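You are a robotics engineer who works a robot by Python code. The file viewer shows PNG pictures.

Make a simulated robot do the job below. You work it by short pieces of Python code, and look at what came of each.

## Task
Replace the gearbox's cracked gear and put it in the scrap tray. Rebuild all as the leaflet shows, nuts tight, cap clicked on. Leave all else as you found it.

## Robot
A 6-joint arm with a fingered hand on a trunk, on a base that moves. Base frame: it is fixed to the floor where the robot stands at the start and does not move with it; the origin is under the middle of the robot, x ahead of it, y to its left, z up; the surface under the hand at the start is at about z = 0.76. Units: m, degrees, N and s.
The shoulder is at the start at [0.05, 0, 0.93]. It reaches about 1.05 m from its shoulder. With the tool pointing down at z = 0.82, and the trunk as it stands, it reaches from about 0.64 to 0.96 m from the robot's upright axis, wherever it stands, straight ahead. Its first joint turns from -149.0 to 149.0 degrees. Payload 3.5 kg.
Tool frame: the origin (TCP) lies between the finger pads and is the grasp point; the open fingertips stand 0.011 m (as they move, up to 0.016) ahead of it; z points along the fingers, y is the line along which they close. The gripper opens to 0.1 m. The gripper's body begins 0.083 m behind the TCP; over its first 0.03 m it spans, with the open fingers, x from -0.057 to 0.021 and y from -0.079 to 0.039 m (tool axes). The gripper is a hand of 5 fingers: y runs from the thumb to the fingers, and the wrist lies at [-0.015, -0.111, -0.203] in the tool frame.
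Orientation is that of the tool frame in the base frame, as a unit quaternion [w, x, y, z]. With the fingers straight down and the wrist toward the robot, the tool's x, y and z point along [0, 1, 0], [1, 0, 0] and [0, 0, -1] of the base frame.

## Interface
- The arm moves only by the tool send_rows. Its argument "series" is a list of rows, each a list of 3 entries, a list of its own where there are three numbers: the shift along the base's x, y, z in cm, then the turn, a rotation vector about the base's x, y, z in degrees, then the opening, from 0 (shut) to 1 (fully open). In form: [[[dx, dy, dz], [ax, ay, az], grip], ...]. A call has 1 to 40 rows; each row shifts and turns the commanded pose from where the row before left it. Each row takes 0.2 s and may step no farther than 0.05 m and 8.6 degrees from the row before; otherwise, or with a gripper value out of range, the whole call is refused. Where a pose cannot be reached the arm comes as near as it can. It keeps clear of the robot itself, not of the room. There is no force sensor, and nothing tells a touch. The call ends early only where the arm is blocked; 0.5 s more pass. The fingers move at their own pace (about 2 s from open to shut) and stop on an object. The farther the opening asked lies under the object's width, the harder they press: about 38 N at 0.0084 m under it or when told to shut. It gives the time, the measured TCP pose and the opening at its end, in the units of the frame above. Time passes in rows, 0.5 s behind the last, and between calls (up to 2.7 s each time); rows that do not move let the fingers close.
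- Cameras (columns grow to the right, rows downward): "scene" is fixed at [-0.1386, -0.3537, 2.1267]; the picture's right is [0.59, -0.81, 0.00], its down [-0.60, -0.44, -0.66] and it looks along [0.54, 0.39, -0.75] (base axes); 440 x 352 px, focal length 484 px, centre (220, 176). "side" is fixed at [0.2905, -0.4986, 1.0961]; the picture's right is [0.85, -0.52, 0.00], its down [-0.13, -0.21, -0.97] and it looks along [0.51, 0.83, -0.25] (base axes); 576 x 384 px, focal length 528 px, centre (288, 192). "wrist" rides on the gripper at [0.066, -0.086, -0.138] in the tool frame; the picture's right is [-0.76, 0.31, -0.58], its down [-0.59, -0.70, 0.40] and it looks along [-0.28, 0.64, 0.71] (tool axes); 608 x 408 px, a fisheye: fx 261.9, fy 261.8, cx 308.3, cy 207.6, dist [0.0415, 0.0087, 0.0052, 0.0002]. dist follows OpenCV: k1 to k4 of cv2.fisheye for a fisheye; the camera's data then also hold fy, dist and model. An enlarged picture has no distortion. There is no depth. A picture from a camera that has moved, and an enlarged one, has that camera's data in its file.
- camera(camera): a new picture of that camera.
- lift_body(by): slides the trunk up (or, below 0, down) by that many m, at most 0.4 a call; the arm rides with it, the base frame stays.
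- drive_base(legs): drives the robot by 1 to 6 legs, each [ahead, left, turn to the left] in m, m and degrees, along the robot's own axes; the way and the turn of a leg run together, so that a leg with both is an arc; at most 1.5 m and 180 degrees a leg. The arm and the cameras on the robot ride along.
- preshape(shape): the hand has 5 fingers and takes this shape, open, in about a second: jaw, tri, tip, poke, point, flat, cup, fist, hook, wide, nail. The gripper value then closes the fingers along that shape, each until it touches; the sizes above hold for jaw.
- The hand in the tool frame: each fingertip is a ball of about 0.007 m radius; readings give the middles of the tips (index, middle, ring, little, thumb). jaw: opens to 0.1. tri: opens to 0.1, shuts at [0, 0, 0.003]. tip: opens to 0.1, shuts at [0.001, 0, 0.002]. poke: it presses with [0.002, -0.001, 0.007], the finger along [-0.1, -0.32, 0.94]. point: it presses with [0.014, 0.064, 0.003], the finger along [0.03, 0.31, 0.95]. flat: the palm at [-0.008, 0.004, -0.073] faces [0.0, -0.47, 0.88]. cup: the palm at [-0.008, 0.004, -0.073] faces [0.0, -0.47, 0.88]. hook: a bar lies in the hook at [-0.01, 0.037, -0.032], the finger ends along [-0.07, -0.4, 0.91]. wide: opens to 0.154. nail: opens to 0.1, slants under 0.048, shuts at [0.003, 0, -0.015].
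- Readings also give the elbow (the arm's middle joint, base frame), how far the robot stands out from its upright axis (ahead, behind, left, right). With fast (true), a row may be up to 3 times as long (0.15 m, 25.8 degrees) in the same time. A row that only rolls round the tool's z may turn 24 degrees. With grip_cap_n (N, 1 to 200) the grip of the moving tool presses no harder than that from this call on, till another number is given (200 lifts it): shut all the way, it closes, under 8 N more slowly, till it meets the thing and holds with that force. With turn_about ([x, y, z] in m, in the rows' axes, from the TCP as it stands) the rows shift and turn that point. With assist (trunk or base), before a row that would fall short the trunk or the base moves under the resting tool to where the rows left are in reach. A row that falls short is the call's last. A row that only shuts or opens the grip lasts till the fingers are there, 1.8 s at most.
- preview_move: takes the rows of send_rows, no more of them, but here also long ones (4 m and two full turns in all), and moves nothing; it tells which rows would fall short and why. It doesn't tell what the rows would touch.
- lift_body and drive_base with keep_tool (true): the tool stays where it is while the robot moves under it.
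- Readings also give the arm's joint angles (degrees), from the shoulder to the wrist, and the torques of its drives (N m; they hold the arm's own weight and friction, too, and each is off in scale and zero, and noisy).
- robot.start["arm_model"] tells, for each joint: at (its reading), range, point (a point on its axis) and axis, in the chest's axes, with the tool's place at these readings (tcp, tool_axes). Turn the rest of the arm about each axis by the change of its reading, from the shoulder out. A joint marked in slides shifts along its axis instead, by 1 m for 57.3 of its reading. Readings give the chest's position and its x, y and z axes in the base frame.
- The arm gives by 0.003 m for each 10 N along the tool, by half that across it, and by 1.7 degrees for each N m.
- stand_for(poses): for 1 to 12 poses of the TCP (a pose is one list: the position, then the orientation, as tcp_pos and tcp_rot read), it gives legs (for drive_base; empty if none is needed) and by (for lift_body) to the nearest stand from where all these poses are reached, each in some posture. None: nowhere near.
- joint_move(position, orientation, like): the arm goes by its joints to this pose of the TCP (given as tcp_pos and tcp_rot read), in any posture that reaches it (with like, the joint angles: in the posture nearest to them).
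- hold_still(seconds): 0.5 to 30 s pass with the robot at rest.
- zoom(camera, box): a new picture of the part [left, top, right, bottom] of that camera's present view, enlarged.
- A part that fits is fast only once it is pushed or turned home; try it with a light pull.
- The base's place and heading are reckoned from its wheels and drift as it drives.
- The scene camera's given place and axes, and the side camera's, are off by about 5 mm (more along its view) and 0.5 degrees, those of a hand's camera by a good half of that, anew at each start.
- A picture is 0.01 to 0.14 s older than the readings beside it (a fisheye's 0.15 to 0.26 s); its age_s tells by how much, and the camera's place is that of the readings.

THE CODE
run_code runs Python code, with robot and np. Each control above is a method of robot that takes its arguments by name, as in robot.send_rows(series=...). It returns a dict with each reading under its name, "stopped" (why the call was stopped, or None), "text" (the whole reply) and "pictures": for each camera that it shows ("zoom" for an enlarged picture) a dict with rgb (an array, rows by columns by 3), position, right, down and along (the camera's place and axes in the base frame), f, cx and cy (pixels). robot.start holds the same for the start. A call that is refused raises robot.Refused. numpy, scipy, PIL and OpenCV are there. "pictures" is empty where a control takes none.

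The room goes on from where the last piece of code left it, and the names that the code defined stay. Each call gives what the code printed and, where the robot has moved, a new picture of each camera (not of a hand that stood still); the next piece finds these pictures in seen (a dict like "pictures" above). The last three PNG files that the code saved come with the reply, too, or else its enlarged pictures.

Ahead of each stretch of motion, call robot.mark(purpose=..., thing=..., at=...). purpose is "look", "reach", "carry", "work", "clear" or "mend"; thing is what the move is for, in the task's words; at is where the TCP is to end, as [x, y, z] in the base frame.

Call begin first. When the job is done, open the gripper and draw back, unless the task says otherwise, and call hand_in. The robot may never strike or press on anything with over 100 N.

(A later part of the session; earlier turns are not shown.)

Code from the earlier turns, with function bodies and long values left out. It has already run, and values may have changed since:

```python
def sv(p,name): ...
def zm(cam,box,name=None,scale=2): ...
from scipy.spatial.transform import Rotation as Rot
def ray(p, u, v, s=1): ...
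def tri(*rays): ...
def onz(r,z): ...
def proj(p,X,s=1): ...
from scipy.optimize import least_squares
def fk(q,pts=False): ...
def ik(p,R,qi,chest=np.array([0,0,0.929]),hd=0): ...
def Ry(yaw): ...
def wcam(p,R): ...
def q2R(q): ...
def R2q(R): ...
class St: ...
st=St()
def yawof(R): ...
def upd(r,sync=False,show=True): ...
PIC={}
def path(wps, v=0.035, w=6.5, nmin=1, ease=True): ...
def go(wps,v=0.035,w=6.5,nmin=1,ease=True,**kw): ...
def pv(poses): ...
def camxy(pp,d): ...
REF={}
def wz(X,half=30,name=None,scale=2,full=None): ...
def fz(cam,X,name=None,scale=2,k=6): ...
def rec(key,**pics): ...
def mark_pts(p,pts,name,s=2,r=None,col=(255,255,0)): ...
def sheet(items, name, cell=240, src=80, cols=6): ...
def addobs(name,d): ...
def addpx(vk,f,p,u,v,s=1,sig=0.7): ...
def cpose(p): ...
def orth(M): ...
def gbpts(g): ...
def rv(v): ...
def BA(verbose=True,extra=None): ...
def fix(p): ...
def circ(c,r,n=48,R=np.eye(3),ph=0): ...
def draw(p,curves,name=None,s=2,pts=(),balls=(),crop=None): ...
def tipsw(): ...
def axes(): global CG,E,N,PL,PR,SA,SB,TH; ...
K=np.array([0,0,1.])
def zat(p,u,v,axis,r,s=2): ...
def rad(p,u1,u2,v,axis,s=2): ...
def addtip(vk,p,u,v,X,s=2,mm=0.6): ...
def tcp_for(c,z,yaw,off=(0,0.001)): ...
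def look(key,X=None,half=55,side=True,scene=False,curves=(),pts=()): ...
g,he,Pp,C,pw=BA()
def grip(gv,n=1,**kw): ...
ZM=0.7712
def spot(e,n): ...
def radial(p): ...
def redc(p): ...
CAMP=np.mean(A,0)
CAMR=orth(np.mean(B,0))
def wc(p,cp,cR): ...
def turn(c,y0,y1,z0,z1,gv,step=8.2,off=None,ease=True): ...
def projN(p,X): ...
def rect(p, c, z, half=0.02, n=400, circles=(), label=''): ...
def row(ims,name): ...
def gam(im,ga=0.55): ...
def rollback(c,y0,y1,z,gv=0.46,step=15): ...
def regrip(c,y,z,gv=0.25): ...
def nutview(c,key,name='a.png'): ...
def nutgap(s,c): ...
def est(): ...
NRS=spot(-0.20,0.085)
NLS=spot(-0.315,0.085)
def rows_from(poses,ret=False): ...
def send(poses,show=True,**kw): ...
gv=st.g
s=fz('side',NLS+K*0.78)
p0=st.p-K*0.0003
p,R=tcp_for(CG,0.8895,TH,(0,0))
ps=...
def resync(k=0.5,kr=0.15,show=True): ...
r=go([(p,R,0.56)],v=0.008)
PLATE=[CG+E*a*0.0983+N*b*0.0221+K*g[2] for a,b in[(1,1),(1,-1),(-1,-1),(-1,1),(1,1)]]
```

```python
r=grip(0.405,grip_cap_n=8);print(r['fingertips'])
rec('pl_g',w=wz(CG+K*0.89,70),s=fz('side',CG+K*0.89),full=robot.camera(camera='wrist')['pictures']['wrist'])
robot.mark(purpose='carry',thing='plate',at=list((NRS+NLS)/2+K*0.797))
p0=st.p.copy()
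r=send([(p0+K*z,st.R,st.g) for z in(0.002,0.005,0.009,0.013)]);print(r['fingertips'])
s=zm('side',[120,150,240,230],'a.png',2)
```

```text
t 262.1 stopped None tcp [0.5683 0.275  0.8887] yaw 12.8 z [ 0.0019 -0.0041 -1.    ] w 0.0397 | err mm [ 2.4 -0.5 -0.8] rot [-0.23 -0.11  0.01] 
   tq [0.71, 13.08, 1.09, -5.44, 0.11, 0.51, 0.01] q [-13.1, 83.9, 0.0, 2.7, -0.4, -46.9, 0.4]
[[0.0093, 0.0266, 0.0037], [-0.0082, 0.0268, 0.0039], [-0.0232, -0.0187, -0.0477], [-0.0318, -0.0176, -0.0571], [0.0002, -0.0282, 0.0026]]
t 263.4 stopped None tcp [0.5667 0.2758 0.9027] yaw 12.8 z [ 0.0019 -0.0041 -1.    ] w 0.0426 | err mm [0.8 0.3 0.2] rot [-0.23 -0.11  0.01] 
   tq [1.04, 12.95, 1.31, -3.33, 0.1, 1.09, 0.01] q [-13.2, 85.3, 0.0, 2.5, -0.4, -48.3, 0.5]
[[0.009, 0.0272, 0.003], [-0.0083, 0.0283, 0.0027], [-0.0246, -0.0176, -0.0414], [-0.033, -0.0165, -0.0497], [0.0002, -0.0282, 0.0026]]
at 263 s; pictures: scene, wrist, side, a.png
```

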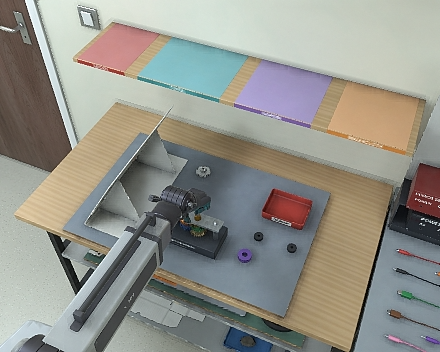

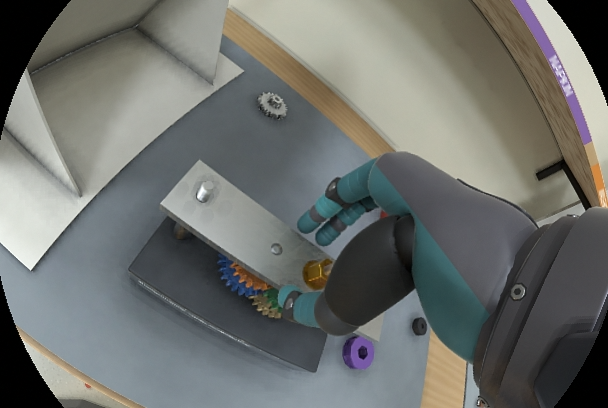

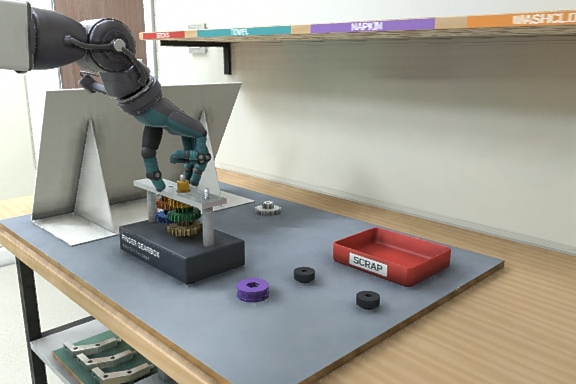

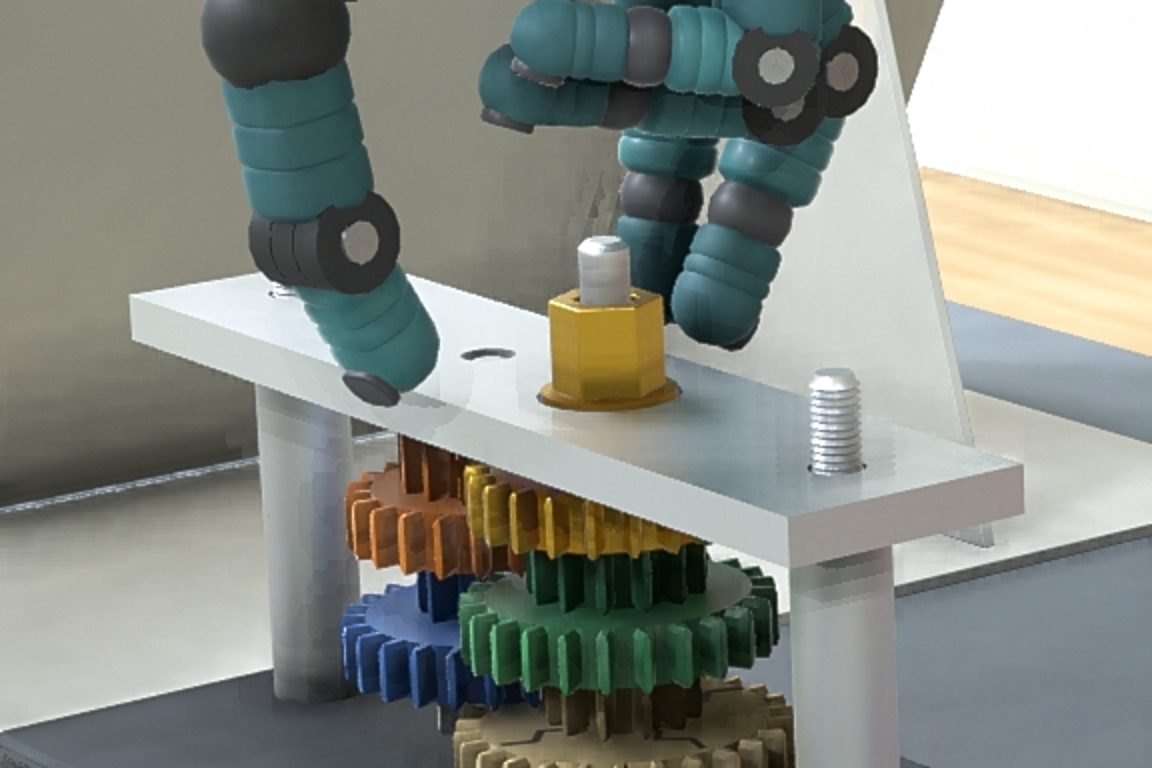

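```python
robot.mark(purpose='mend',thing='plate',at=[CG[0],CG[1],0.889])
p,R=tcp_for(CG,0.889,TH,(0,-0.0008))
r=send([(st.p,R,0.5),(st.p-K*0.003,R,0.54),(p+K*0.004,R,0.54),(p,R,0.54),(p,R,0.365)],grip_cap_n=14);print(r['fingertips'])
rec('pl_g',w=wz(CG+K*0.89,70),s=fz('side',CG+K*0.89),full=robot.camera(camera='wrist')['pictures']['wrist'])
draw(PIC['pl_g']['s'],[],'b.png',s=1.5)
robot.mark(purpose='carry',thing='plate',at=list((NRS+NLS)/2+K*0.797))
p0=st.p.copy()
r=send([(p0+K*z,st.R,st.g) for z in(0.002,0.004,0.007)]);print(r['fingertips'])
s=zm('side',[120,150,240,230],'a.png',2)
```

```text
t 266.0 stopped None tcp [0.567  0.2757 0.8884] yaw 12.8 z [ 0.0047 -0.0037 -1.    ] w 0.0409 | err mm [ 0.3  0.1 -0.6] rot [-0.21 -0.27  0.01] 
   tq [1.26, 13.08, 1.34, -4.12, 0.09, 1.19, 0.0] q [-13.2, 83.9, 0.0, 2.6, -0.4, -46.9, 0.4]
[[0.0085, 0.027, 0.0039], [-0.0086, 0.0264, 0.0036], [-0.0228, -0.0182, -0.0433], [-0.033, -0.017, -0.0515], [-0.0003, -0.0276, 0.0017]]
t 267.1 stopped None tcp [0.5673 0.2768 0.8969] yaw 12.8 z [ 0.0047 -0.0037 -1.    ] w 0.04 | err mm [0.6 1.2 0.9] rot [-0.21 -0.27  0.01] 
   tq [0.91, 14.34, 1.17, -3.81, 0.08, 1.13, 0.02] q [-13.2, 84.7, 0.0, 2.6, -0.4, -47.7, 0.4]
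[[0.0082, 0.0258, 0.0033], [-0.0087, 0.026, 0.0037], [-0.0229, -0.0197, -0.0542], [-0.0328, -0.0171, -0.0623], [-0.0006, -0.0269, 0.0021]]
at 267 s; pictures: scene, wrist, side, b.png, a.png
```

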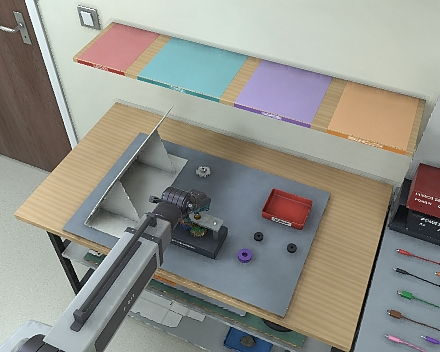

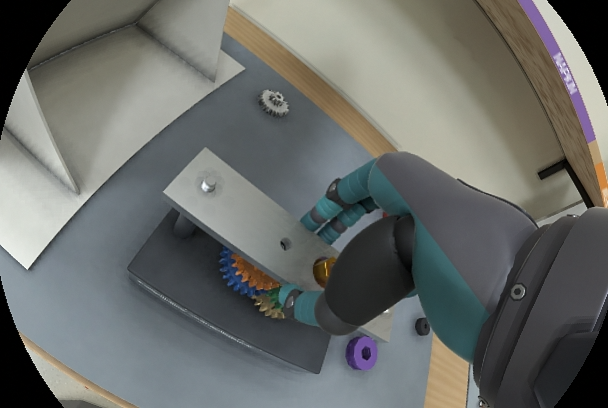

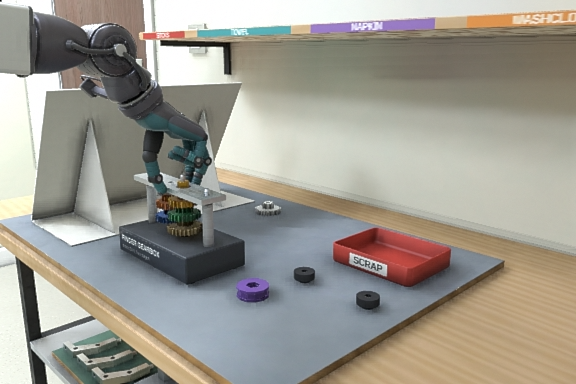

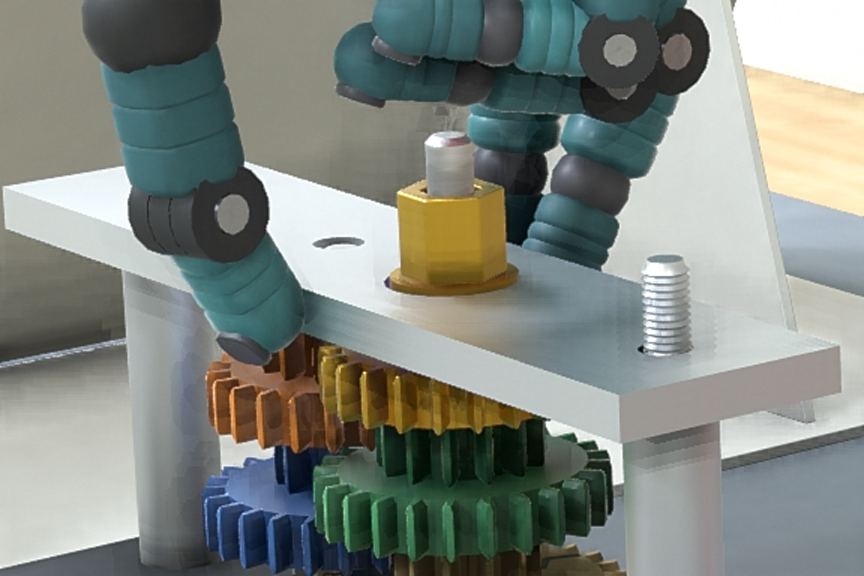

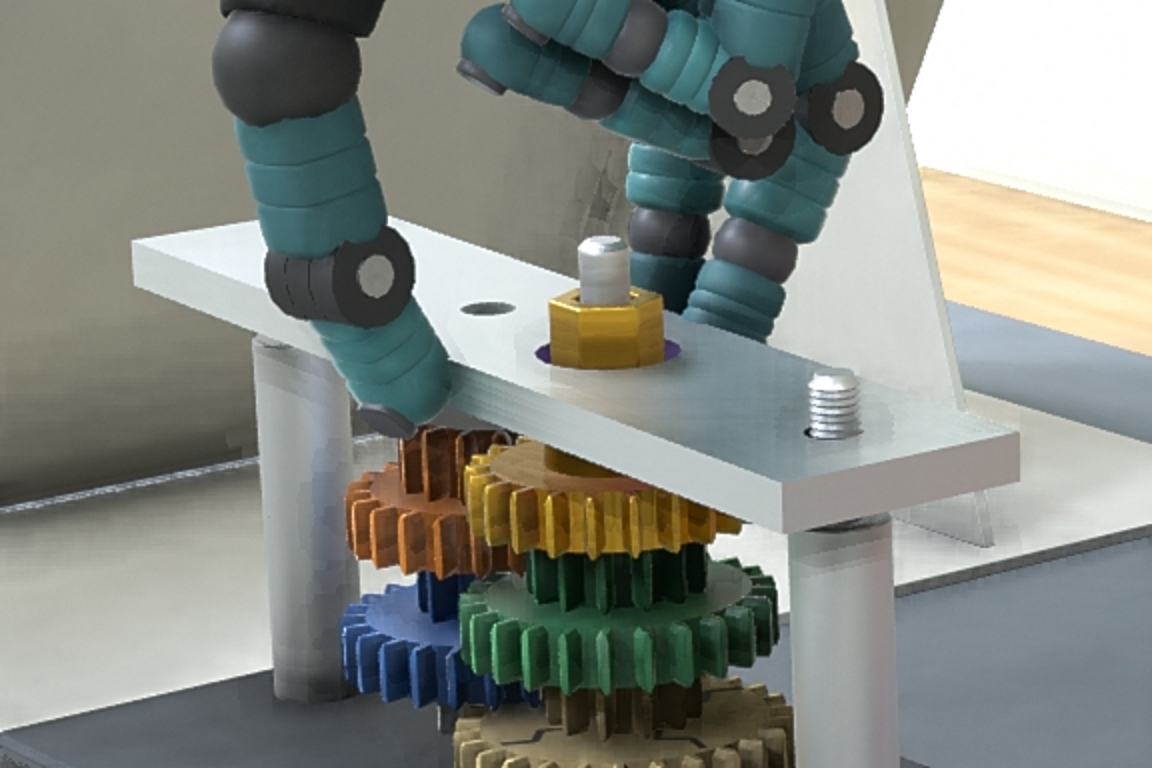

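```python
p0=st.p.copy()
r=send([(p0+K*z,st.R,st.g) for z in(0.002,0.004,0.007,0.010,0.013)]);print(r['fingertips'])
s=zm('side',[120,140,240,220],'a.png',2)
```

```text
t 268.6 stopped None tcp [0.5674 0.2748 0.9095] yaw 12.8 z [ 0.0031 -0.0025 -1.    ] w 0.0397 | err mm [ 0.7 -0.8  0.5] rot [-0.14 -0.18  0.08] 
   tq [0.89, 13.48, 1.39, -3.6, 0.09, 1.16, 0.03] q [-13.1, 86.1, 0.0, 2.5, -0.3, -49.0, 0.2]
[[0.0082, 0.0258, 0.0033], [-0.0087, 0.026, 0.0037], [-0.0233, -0.0196, -0.0547], [-0.0328, -0.0171, -0.0623], [-0.0006, -0.0269, 0.0021]]
at 269 s; pictures: scene, wrist, side, a.png
```

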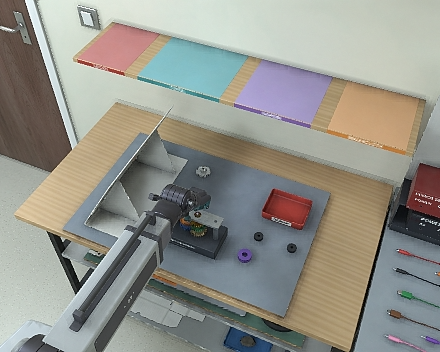

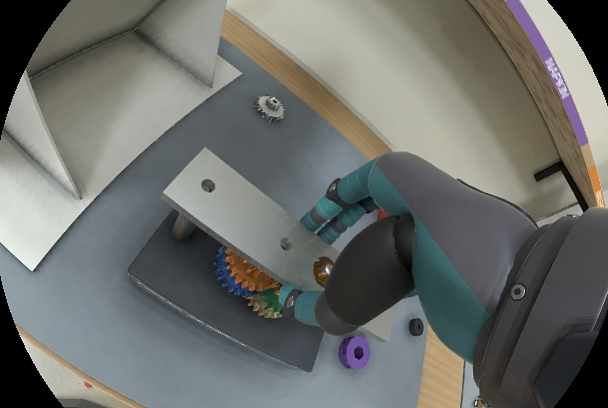

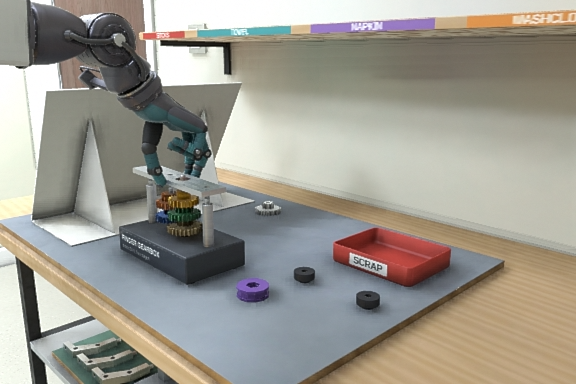

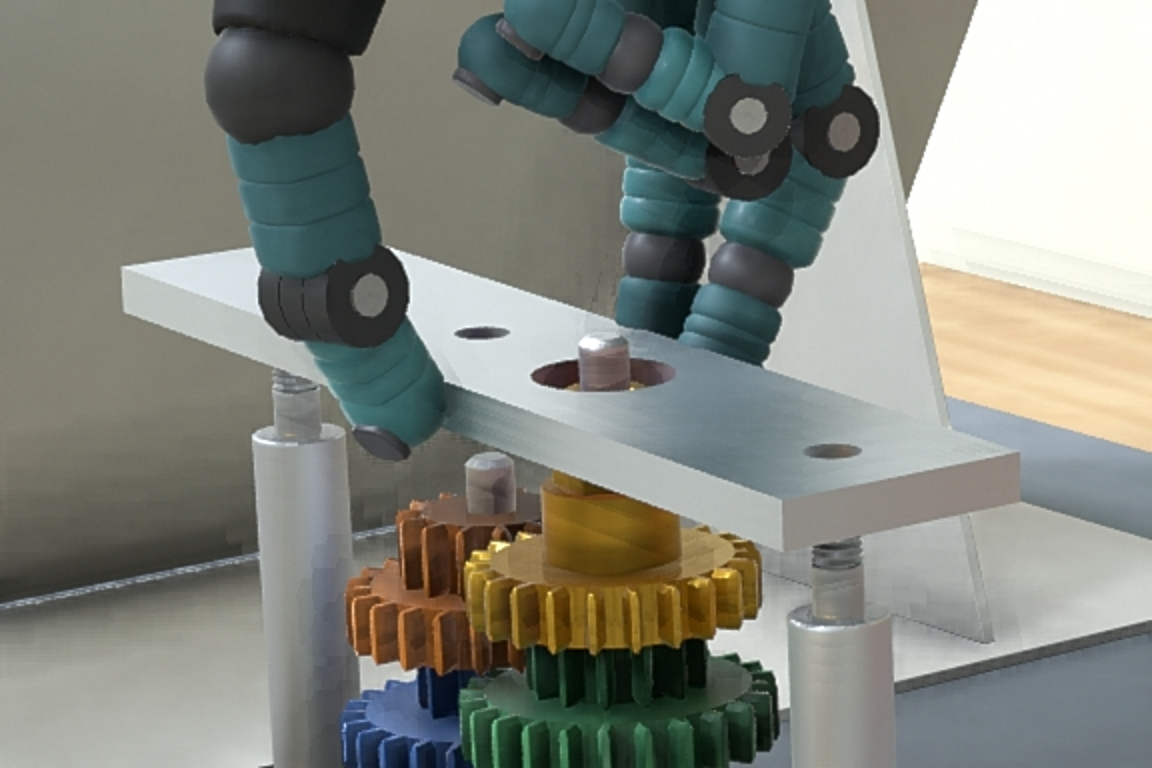

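```python
gv=st.g;R=st.R
r=send([(st.p+K*z,R,gv) for z in(0.004,0.010,0.018,0.028)],show=False)
look('pl_up',st.p-K*0.01,70)
row([gam(rect(PIC['nR_rel']['w'],NRS,ZM+0.016,label='R')),gam(rect(PIC['nL_rel']['w'],NLS,ZM+0.016,label='L'))],'c.png')
```

```text
at 270 s; pictures: scene, wrist, side, a.png, b.png, c.png
```

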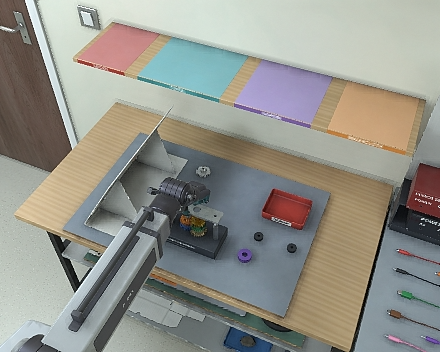

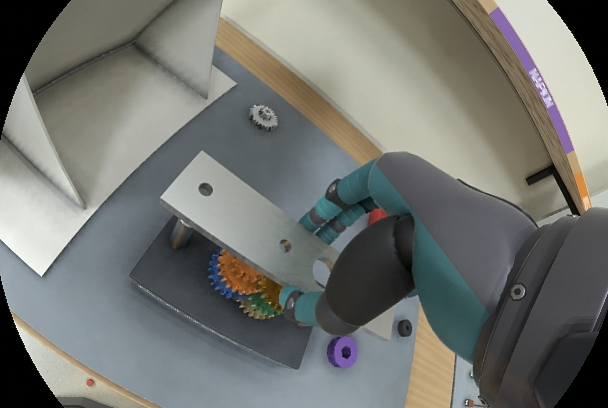

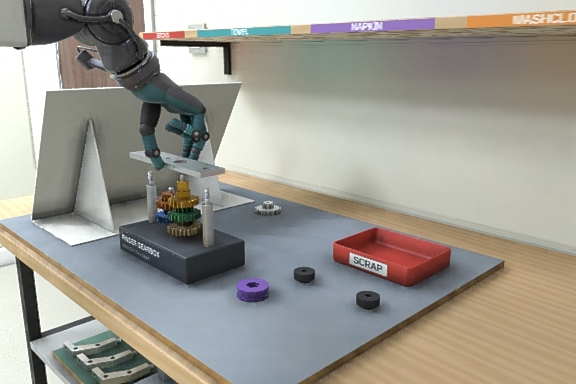

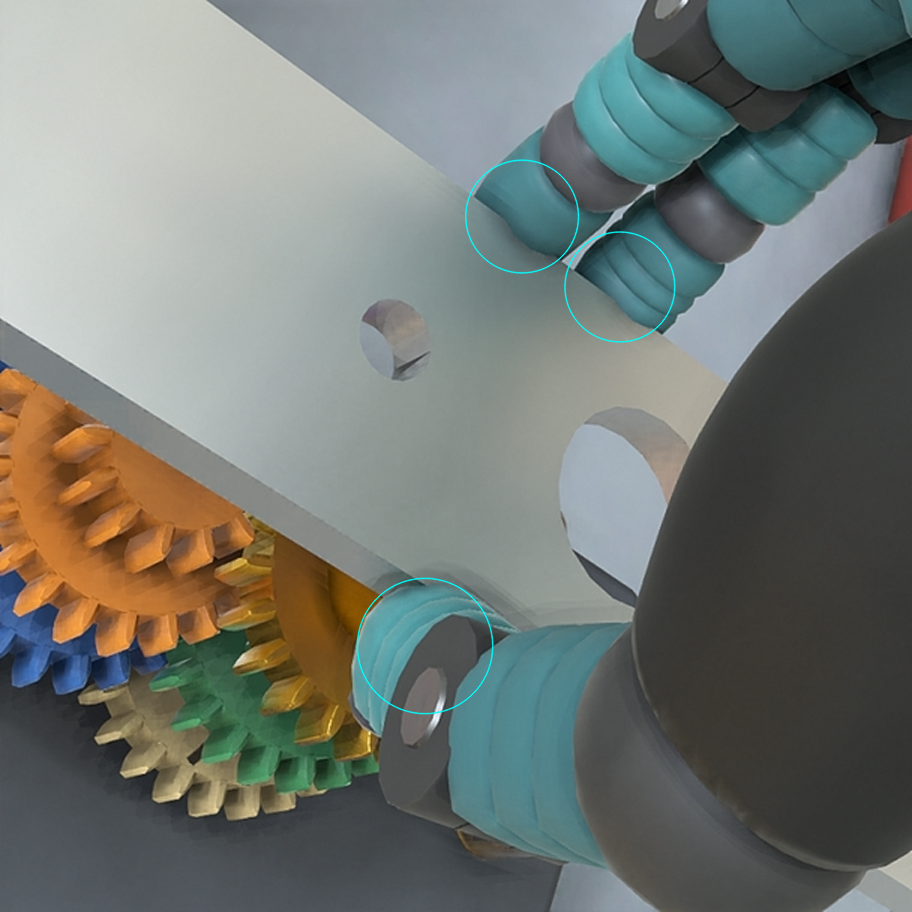

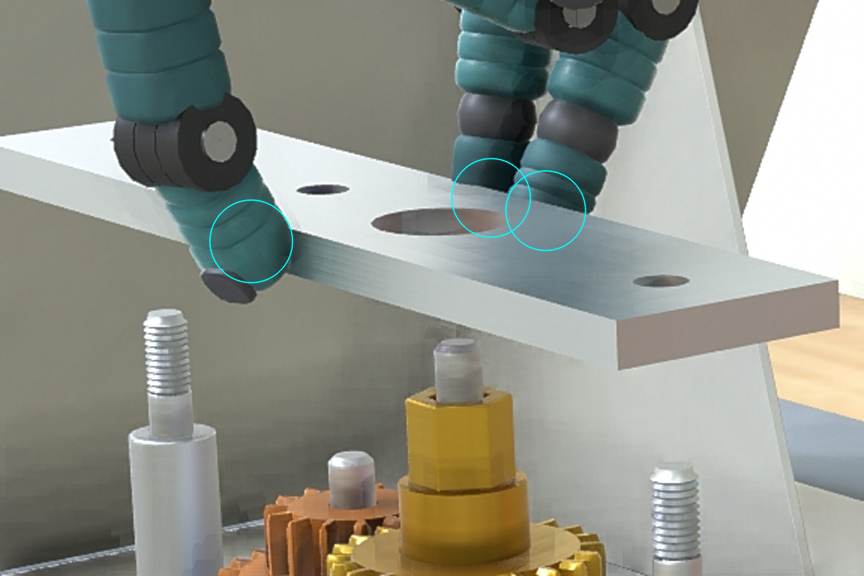

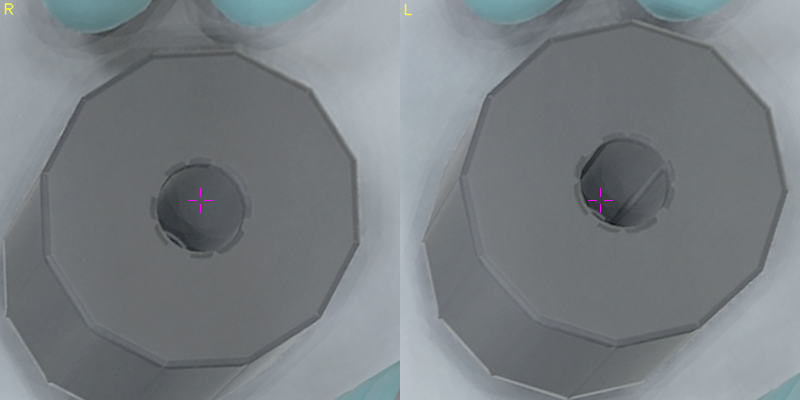

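```python
assert 0.036<st.r['width']<0.044
PLS=(NRS+NLS)/2
p,R=tcp_for(PLS,ZM+0.016+0.0085+0.0015,TH,(0,-0.0005))
ps=path([(spot(-0.10,0.05)+K*0.945,R,gv),(p+K*0.11+E*0.012,R,gv),(p+K*0.025,R,gv),(p+K*0.005,R,gv),(p,R,gv)],v=0.028)
r=send(ps); print(r['fingertips'])
s=zm('side',[270,220,414,316],'a.png',2)
```

```text
t 273.5 stopped None tcp [0.7051 0.0417 0.7973] yaw 12.7 z [ 0.0031 -0.0025 -1.    ] w 0.0391 | err mm [-1.  -1.5  0.1] rot [-0.14 -0.18 -0.08] 
   tq [0.69, 17.78, 1.36, -7.53, 0.34, 0.99, 0.05] q [9.9, 77.3, 0.0, 11.1, 19.4, -44.1, -32.9]
[[0.0081, 0.026, 0.004], [-0.0082, 0.0265, 0.0041], [-0.0233, -0.0196, -0.0547], [-0.0318, -0.0171, -0.0633], [-0.0002, -0.0274, 0.0033]]
at 273 s; pictures: scene, wrist, side, a.png
```

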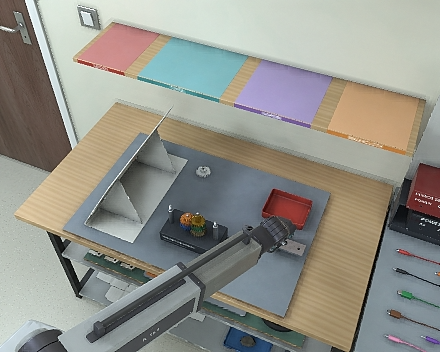

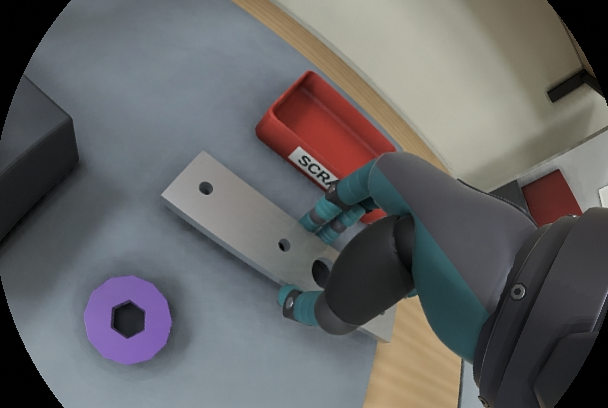

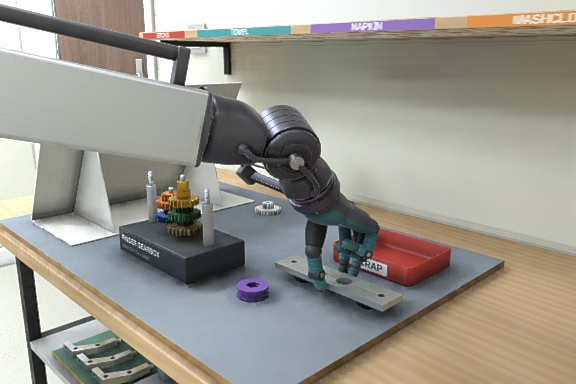

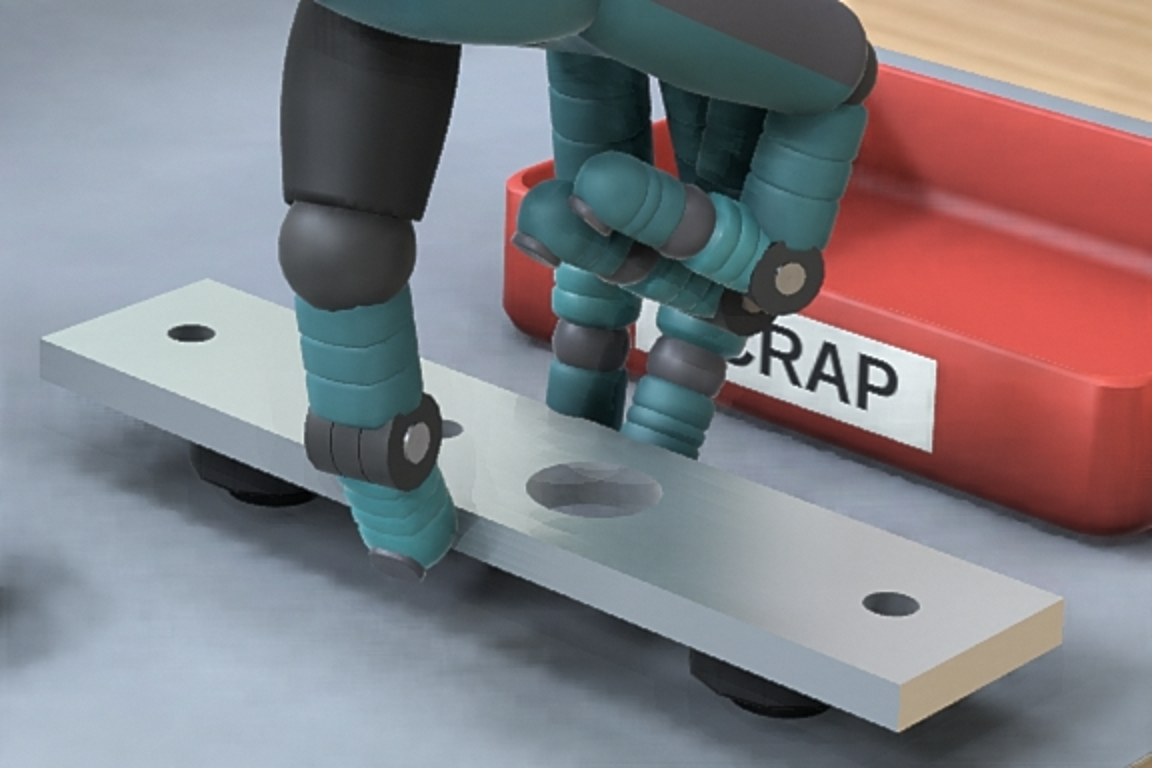

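```python
robot.mark(purpose='clear',thing='plate',at=list(st.p+K*0.05))
p0=st.p-K*0.001
r=send([(p0,st.R,0.365),(p0,st.R,0.46),(p0,st.R,0.55),(p0,st.R,0.55)])
PLP=dict(p=st.p.copy(),R=st.R.copy())
rec('pl_rel',w=wz(PLS+K*0.79,70),full=robot.camera(camera='wrist')['pictures']['wrist'],s=zm('side',[270,220,414,316]))
REF['open_s']=fz('side',CG+K*0.865);REF['open_c']=fz('scene',CG+K*0.865,'c.png')
p,R=tcp_for(SB,0.94,TH,(0,0))
robot.mark(purpose='reach',thing='yellow gear',at=[SB[0],SB[1],0.895])
ps=path([(st.p+K*0.035,R,0.55),(st.p+K*0.125+E*0.04-N*0.02,R,0.5),(spot(-0.09,0.015)+K*0.96,R,0.42),(p,R,0.4)],v=0.04)
r=send(ps);resync(0.3)
look('y0',CG+K*0.885,65,curves=[circ(SA+K*0.888,0.003),circ(SB+K*0.9151,0.003)])
```

```text
t 275.5 stopped None tcp [0.7059 0.0416 0.7973] yaw 12.7 z [ 0.0031 -0.0025 -1.    ] w 0.0542 | err mm [-0.2 -1.6  1.1] rot [-0.14 -0.18 -0.08] 
   tq [1.03, 16.15, 1.33, -7.07, 0.37, 0.78, -0.03] q [9.9, 77.3, 0.0, 11.2, 19.4, -44.1, -32.8]
t 278.1 stopped None tcp [0.57   0.2555 0.9401] yaw 12.7 z [ 0.0047 -0.0037 -1.    ] w 0.0407 | err mm [ 0.1 -2.4  0.1] rot [-0.21 -0.27 -0.08] 
   tq [1.66, 13.0, 1.29, -1.62, 0.16, 0.94, -0.02] q [-11.0, 89.4, 0.0, 2.4, 1.1, -52.3, -2.3]
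resync [-0.3 -2.7 -0.3] [-0.25 -0.14 -0.01]
at 278 s; pictures: scene, wrist, side, c.png, a.png, b.png
```

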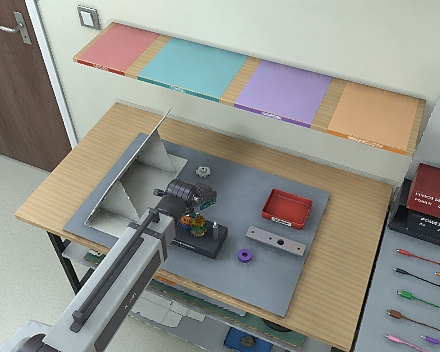

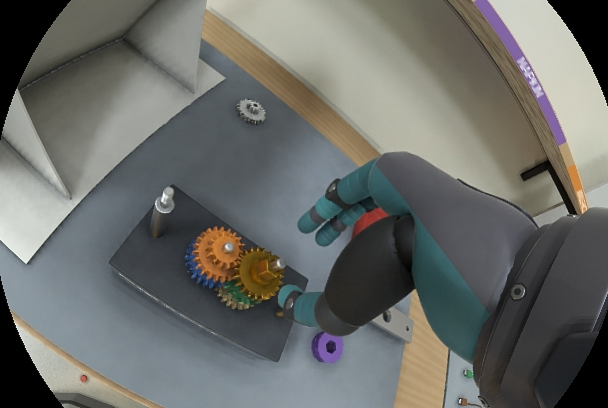

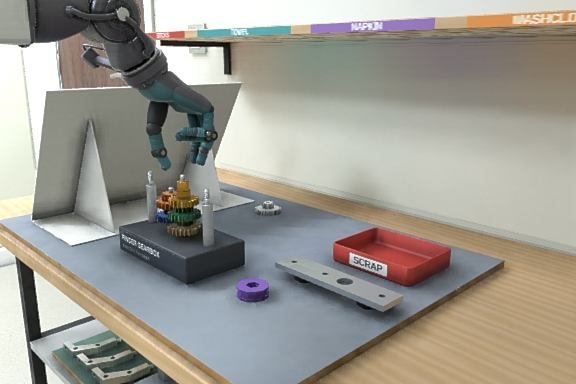

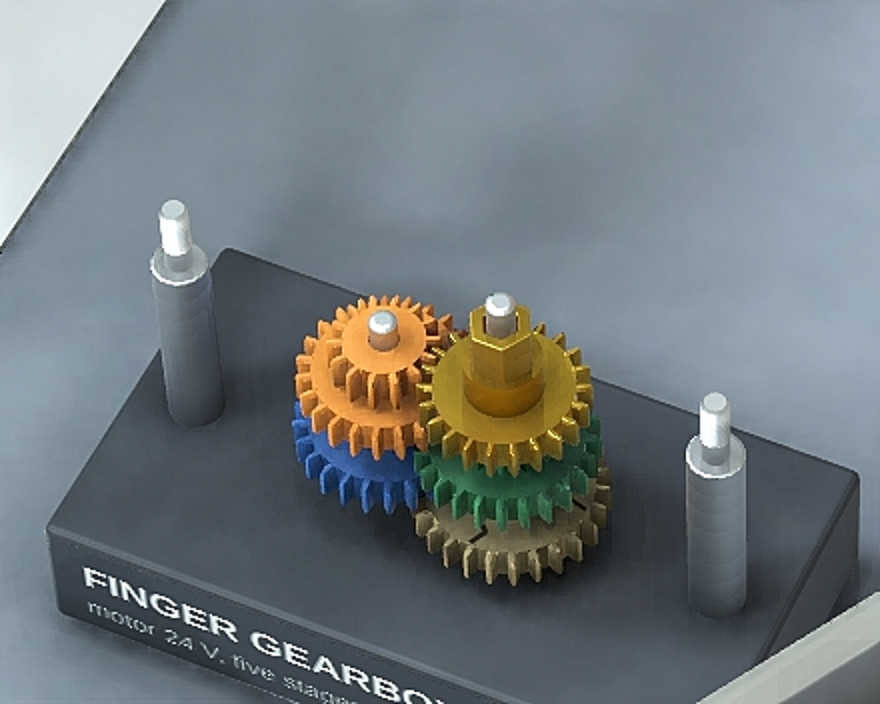

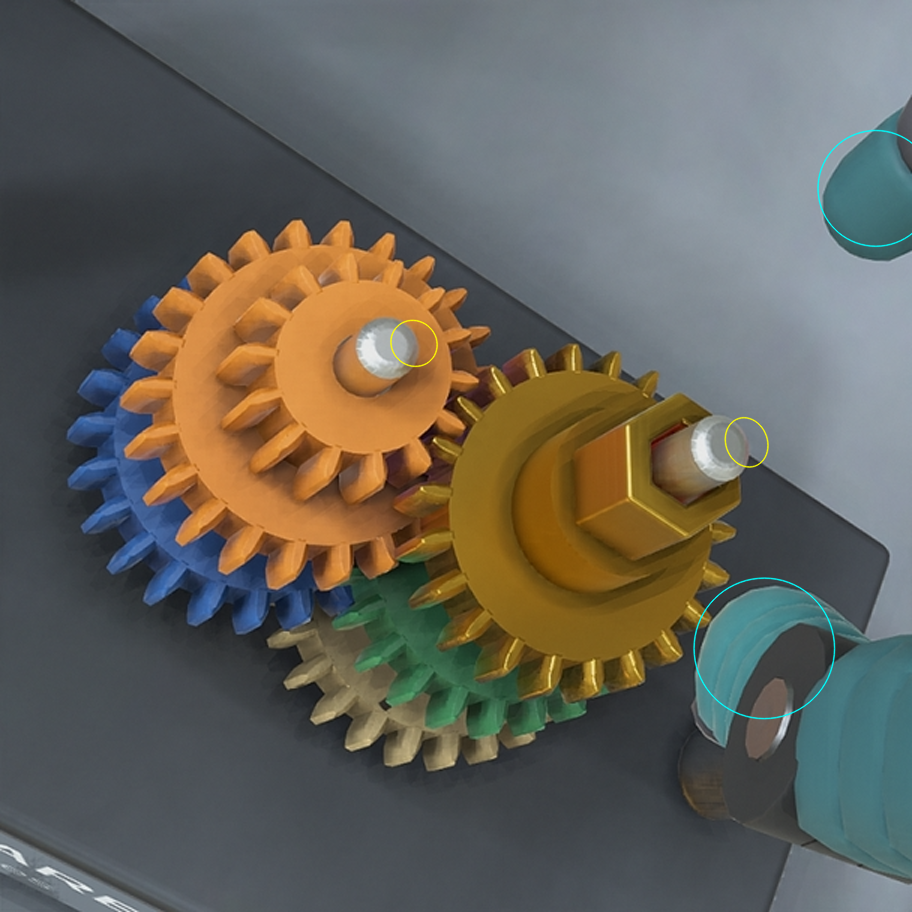

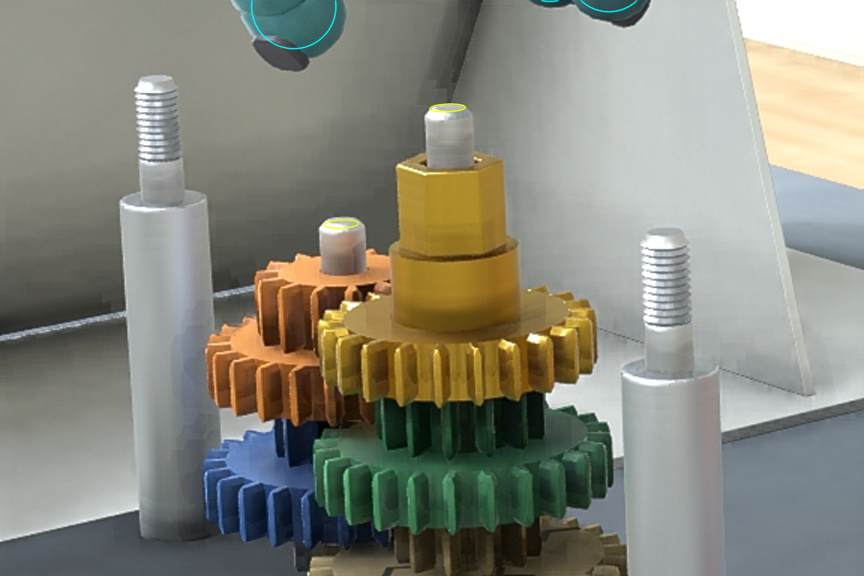

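```python
d=PIC['y0']
s=d['s']
print('shaft A top',zat(s,342,224,SA,0.0,1.5),'B',zat(s,448,108,SB,0.0,1.5),'studL',zat(s,156,78,PL,0,1.5),'studR',zat(s,665,232,PR,0,1.5))
print('A',rad(s,319,365,250,SA,1.5),'B',rad(s,425,474,140,SB,1.5),'L',rad(s,140,184,180,PL,1.5),'R',rad(s,644,694,350,PR,1.5),'hub',rad(s,392,519,280,SB,1.5),'yel',rad(s,319,598,335,SB,1.5),'opin',rad(s,255,430,290,SA,1.5),'or',rad(s,206,480,360,SA,1.5))
print('hub z',zat(s,455,332,SB,0.0105,1.5),zat(s,455,265,SB,0.0105,1.5),'hex top',zat(s,450,172,SB,0.008,1.5),'opin top',zat(s,342,287,SA,0.012,1.5))
ZA,ZB,ZS=0.8884,0.9151,0.9045
def hand_from(p):
    p=fix(p);M=cpose(p)[1];Mn=M@rv(he[3:]).T;R=Mn@CAMR.T
    return p['position']-Mn@he[:3]-R@CAMP,R
def reg(p,pts,s=1,R0=None,p0=None,sr=0.15,verbose=True):
    # refine the hand pose of a wrist picture from known points; returns a fixed picture
    R0=st.R if R0 is None else R0; p0=st.p if p0 is None else p0
    def mk(x): return fix(wc(p,p0+x[:3],rv(x[3:])@R0))
    def f(x):
        q=mk(x);r=[]
        for X,u in pts: r+=list((proj(q,X,s)-u)/(1.0*s))
        return np.r_[r,x[:3]/[0.002,0.002,0.0008],x[3:]/np.radians(sr)]
    so=least_squares(f,np.zeros(6),x_scale=1e-3)
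    if verbose: print('hand - cmd mm',np.round(so.x[:3]*1000,2),'rot',np.round(np.degrees(so.x[3:]),2),'res',np.round(so.fun[:-6],1))
    return mk(so.x),so.x
q,x=reg(d['w'],[(SA+K*ZA,(385,349)),(SB+K*ZB,(722,448))],1.5)
row([rect(q,SA,0.8785,0.028,500,label='orange pinion'),rect(q,SB,0.878,0.028,500,label='yellow')],'a.png')
```

```text
shaft A top 0.8879095595783367 B 0.914995623165728 studL 0.9046620261615812 studR 0.9044333690025561
A [-4.1  3.9] B [-4.   4.3] L [-3.9  4.1] R [-3.8  4.3] hub [-10.7  10.8] yel [-23.5  24. ] opin [-15.5  15. ] or [-24.7  23.2]
hub z 0.8780066501820715 0.8898501723895569 hex top 0.9055967979213942 opin top 0.8794340304958761
hand - cmd mm [ 2.04 -4.14 -0.47] rot [-0.02 -0.04 -0.05] res [ 1.1 -0.2 -0.9  0.3]
at 278 s; pictures: a.png
```

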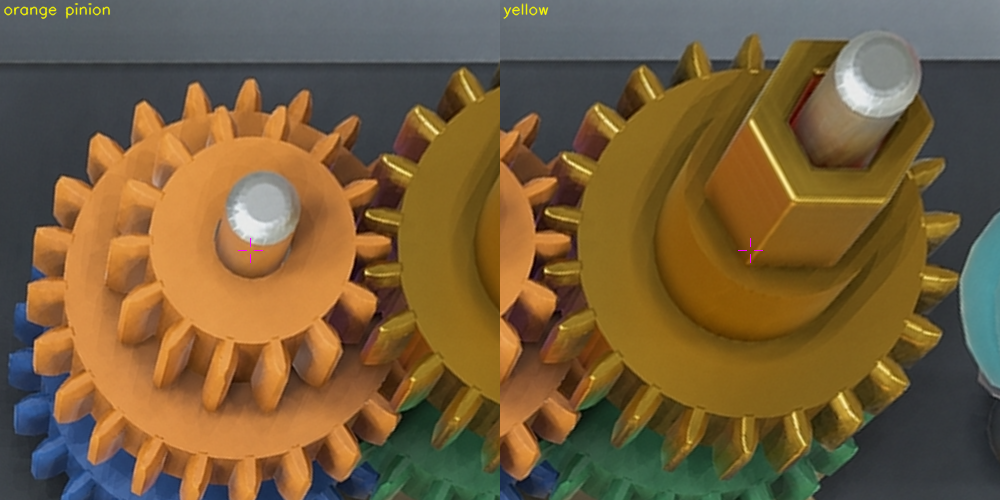

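```python
st.p=st.p+np.array([x[0],x[1],0])*0.9
p,R=tcp_for(SB,0.892,TH,(0,0.001))
r=go([(p+K*0.025,R,0.36),(p,R,0.32)],v=0.014)
def look2(key,X=None,half=50,side=True,curves=(),pts=(),ws=1.25,ss=1.25):
    X=st.p if X is None else X
    fw=robot.camera(camera='wrist')['pictures']['wrist']
    d=dict(full=fw,w=wz(X,half,full=wc(fw,st.p,st.R)))
    if side: d['s']=fz('side',X)
    rec(key,**d)
    draw(wc(d['w'],st.p,st.R),curves,'a.png',pts=pts,s=ws)
    if side: draw(d['s'],curves,'b.png',pts=pts,s=ss)
SHAFTS=[circ(SA+K*ZA,0.003,24),circ(SB+K*ZB,0.003,24)]
look2('y1',CG+K*0.895,60,curves=SHAFTS)
```

```text
t 279.6 stopped None tcp [0.5676 0.2613 0.8922] yaw 12.7 z [ 0.0003 -0.0028 -1.    ] w 0.0336 | err mm [-1.3  3.6  0.2] rot [-0.16 -0.02 -0.08] 
   tq [0.61, 12.61, 1.39, -4.28, 0.09, 1.09, 0.03] q [-11.6, 84.2, 0.0, 2.5, 0.9, -47.2, -1.7]
at 280 s; pictures: scene, wrist, side, a.png, b.png
```

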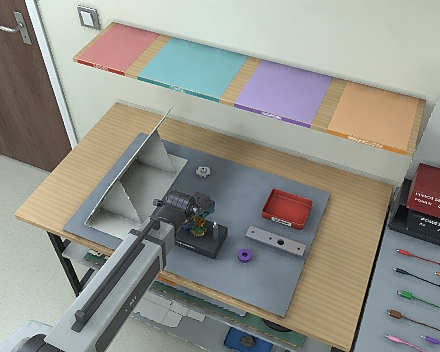

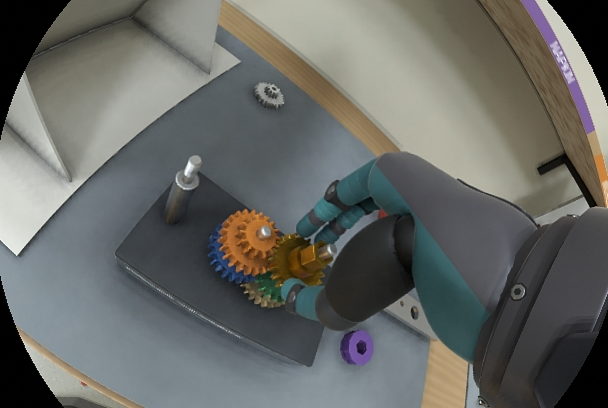

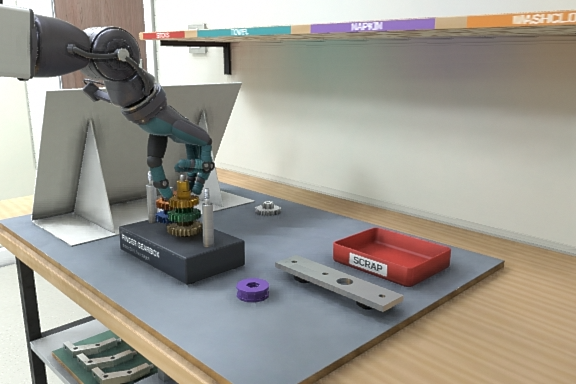

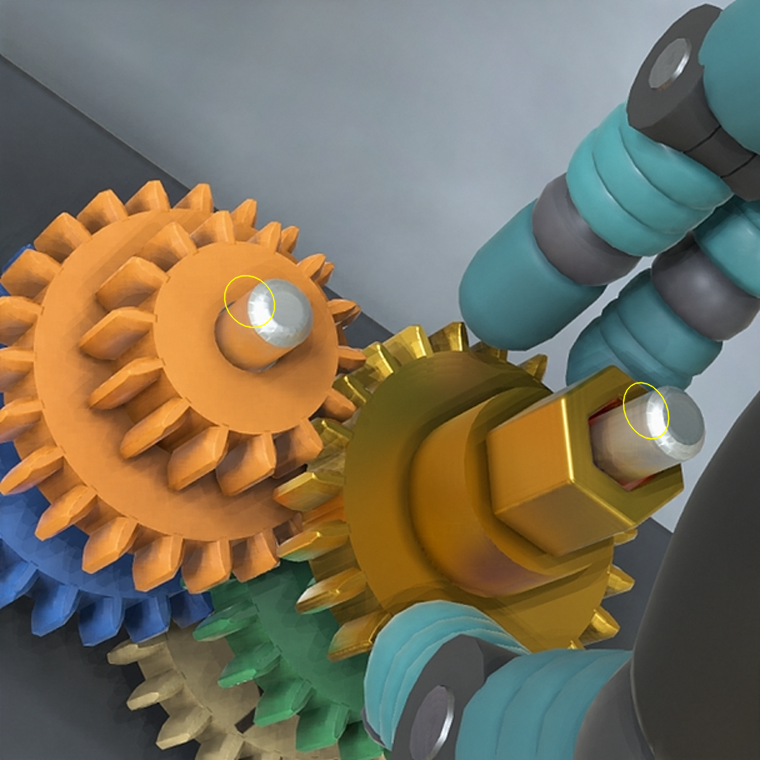

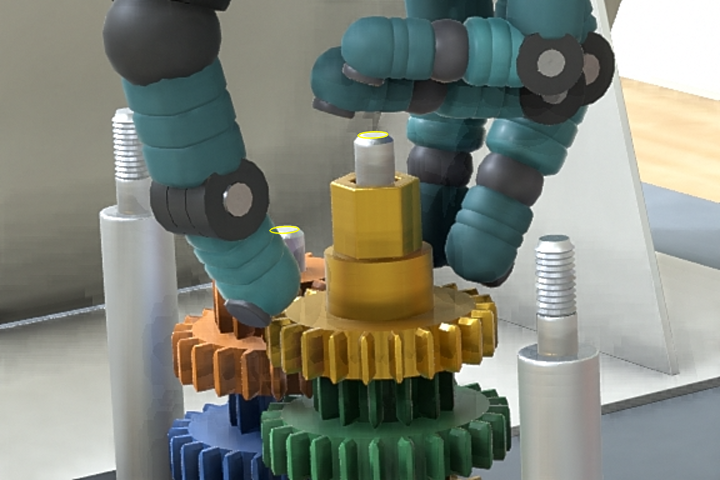

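```python
def settle(show=False): return upd(robot.hold_still(seconds=0.5),show=show)
d0=PIC['y1']
look2('y1',CG+K*0.895,60,curves=SHAFTS,side=False)
print(np.abs(d0['w']['rgb'].astype(int)-PIC['y1']['w']['rgb']).mean(), est()[0]-st.p)
q,x=reg(PIC['y1']['w'],[(SA+K*ZA,(283,311)),(SB+K*ZB,(680,419))],1.25)
```

```text
1.7261567261080333 [-0.0021  0.0038  0.0003]
hand - cmd mm [-1.72  3.36 -0.89] rot [ 0.02 -0.02 -0.04] res [ 0.3 -0.3 -0.5  0.3]
at 280 s; pictures: a.png
```

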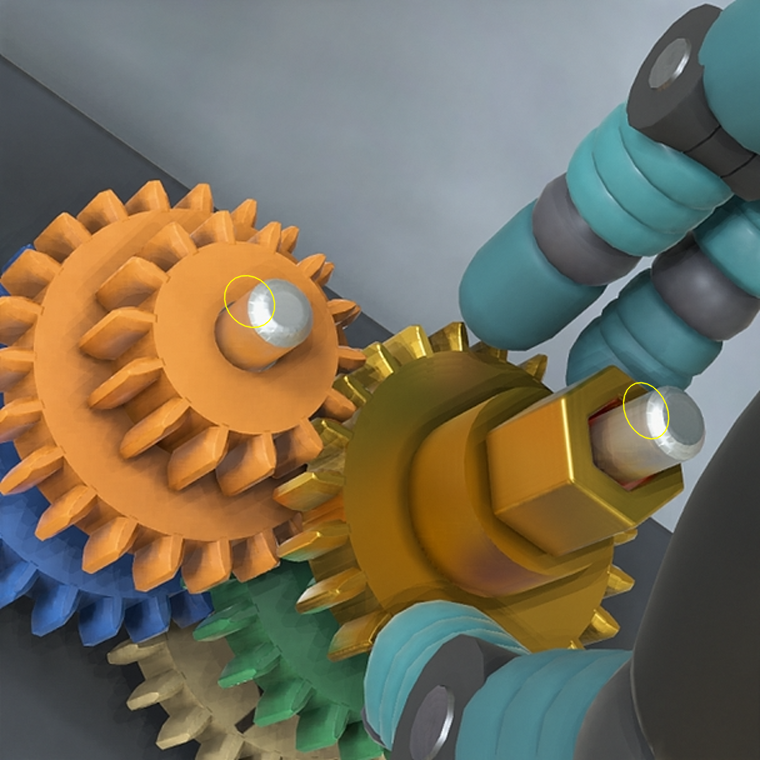

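```python
st.p=st.p+[-0.0018,0.0034,-0.0003]
p,R=tcp_for(SB,0.8922,TH,(0,0.001))
r=send([(p,R,0.3),(p,R,0.26),(p,R,0.135)],grip_cap_n=10);print(r['fingertips'])
rec('y_g',w=wz(CG+K*0.895,60),s=fz('side',CG+K*0.895))
GS={'yellow':spot(0.085,0.175),'orange':spot(0.015,0.175),'green':spot(-0.055,0.175),'blue':spot(-0.125,0.175)}
robot.mark(purpose='carry',thing='yellow gear',at=list(GS['yellow']+K*0.795))
p0=st.p.copy()
r=send([(p0+K*z,st.R,st.g) for z in(0.002,0.005,0.009,0.014)]);print(r['fingertips'])
look2('y2',SB+K*0.90,55,curves=SHAFTS)
```

```text
t 281.9 stopped None tcp [0.5686 0.2585 0.8927] yaw 12.7 z [ 0.0031 -0.0025 -1.    ] w 0.0146 | err mm [-0.3  0.8  0.5] rot [-0.14 -0.18 -0.08] 
   tq [0.79, 13.55, 1.14, -2.85, 0.14, 1.49, 0.04] q [-11.3, 84.1, 0.0, 2.6, 1.2, -47.1, -2.2]
[[0.0083, 0.0116, 0.0035], [-0.0088, 0.0117, 0.0019], [-0.0241, -0.0189, -0.0479], [-0.0314, -0.0171, -0.0549], [0.0015, -0.0102, 0.0015]]
t 283.3 stopped None tcp [0.5693 0.2584 0.9061] yaw 12.7 z [ 0.0031 -0.0025 -1.    ] w 0.0141 | err mm [ 0.4  0.7 -0.1] rot [-0.14 -0.18 -0.08] 
   tq [0.99, 12.68, 1.15, -2.76, 0.13, 1.12, -0.02] q [-11.3, 85.7, 0.0, 2.5, 1.1, -48.7, -2.1]
[[0.0085, 0.0127, 0.003], [-0.0091, 0.0122, 0.0033], [-0.0227, -0.0175, -0.0509], [-0.0323, -0.0175, -0.057], [-0.0004, -0.0106, 0.0026]]
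at 283 s; pictures: scene, wrist, side, a.png, b.png
```

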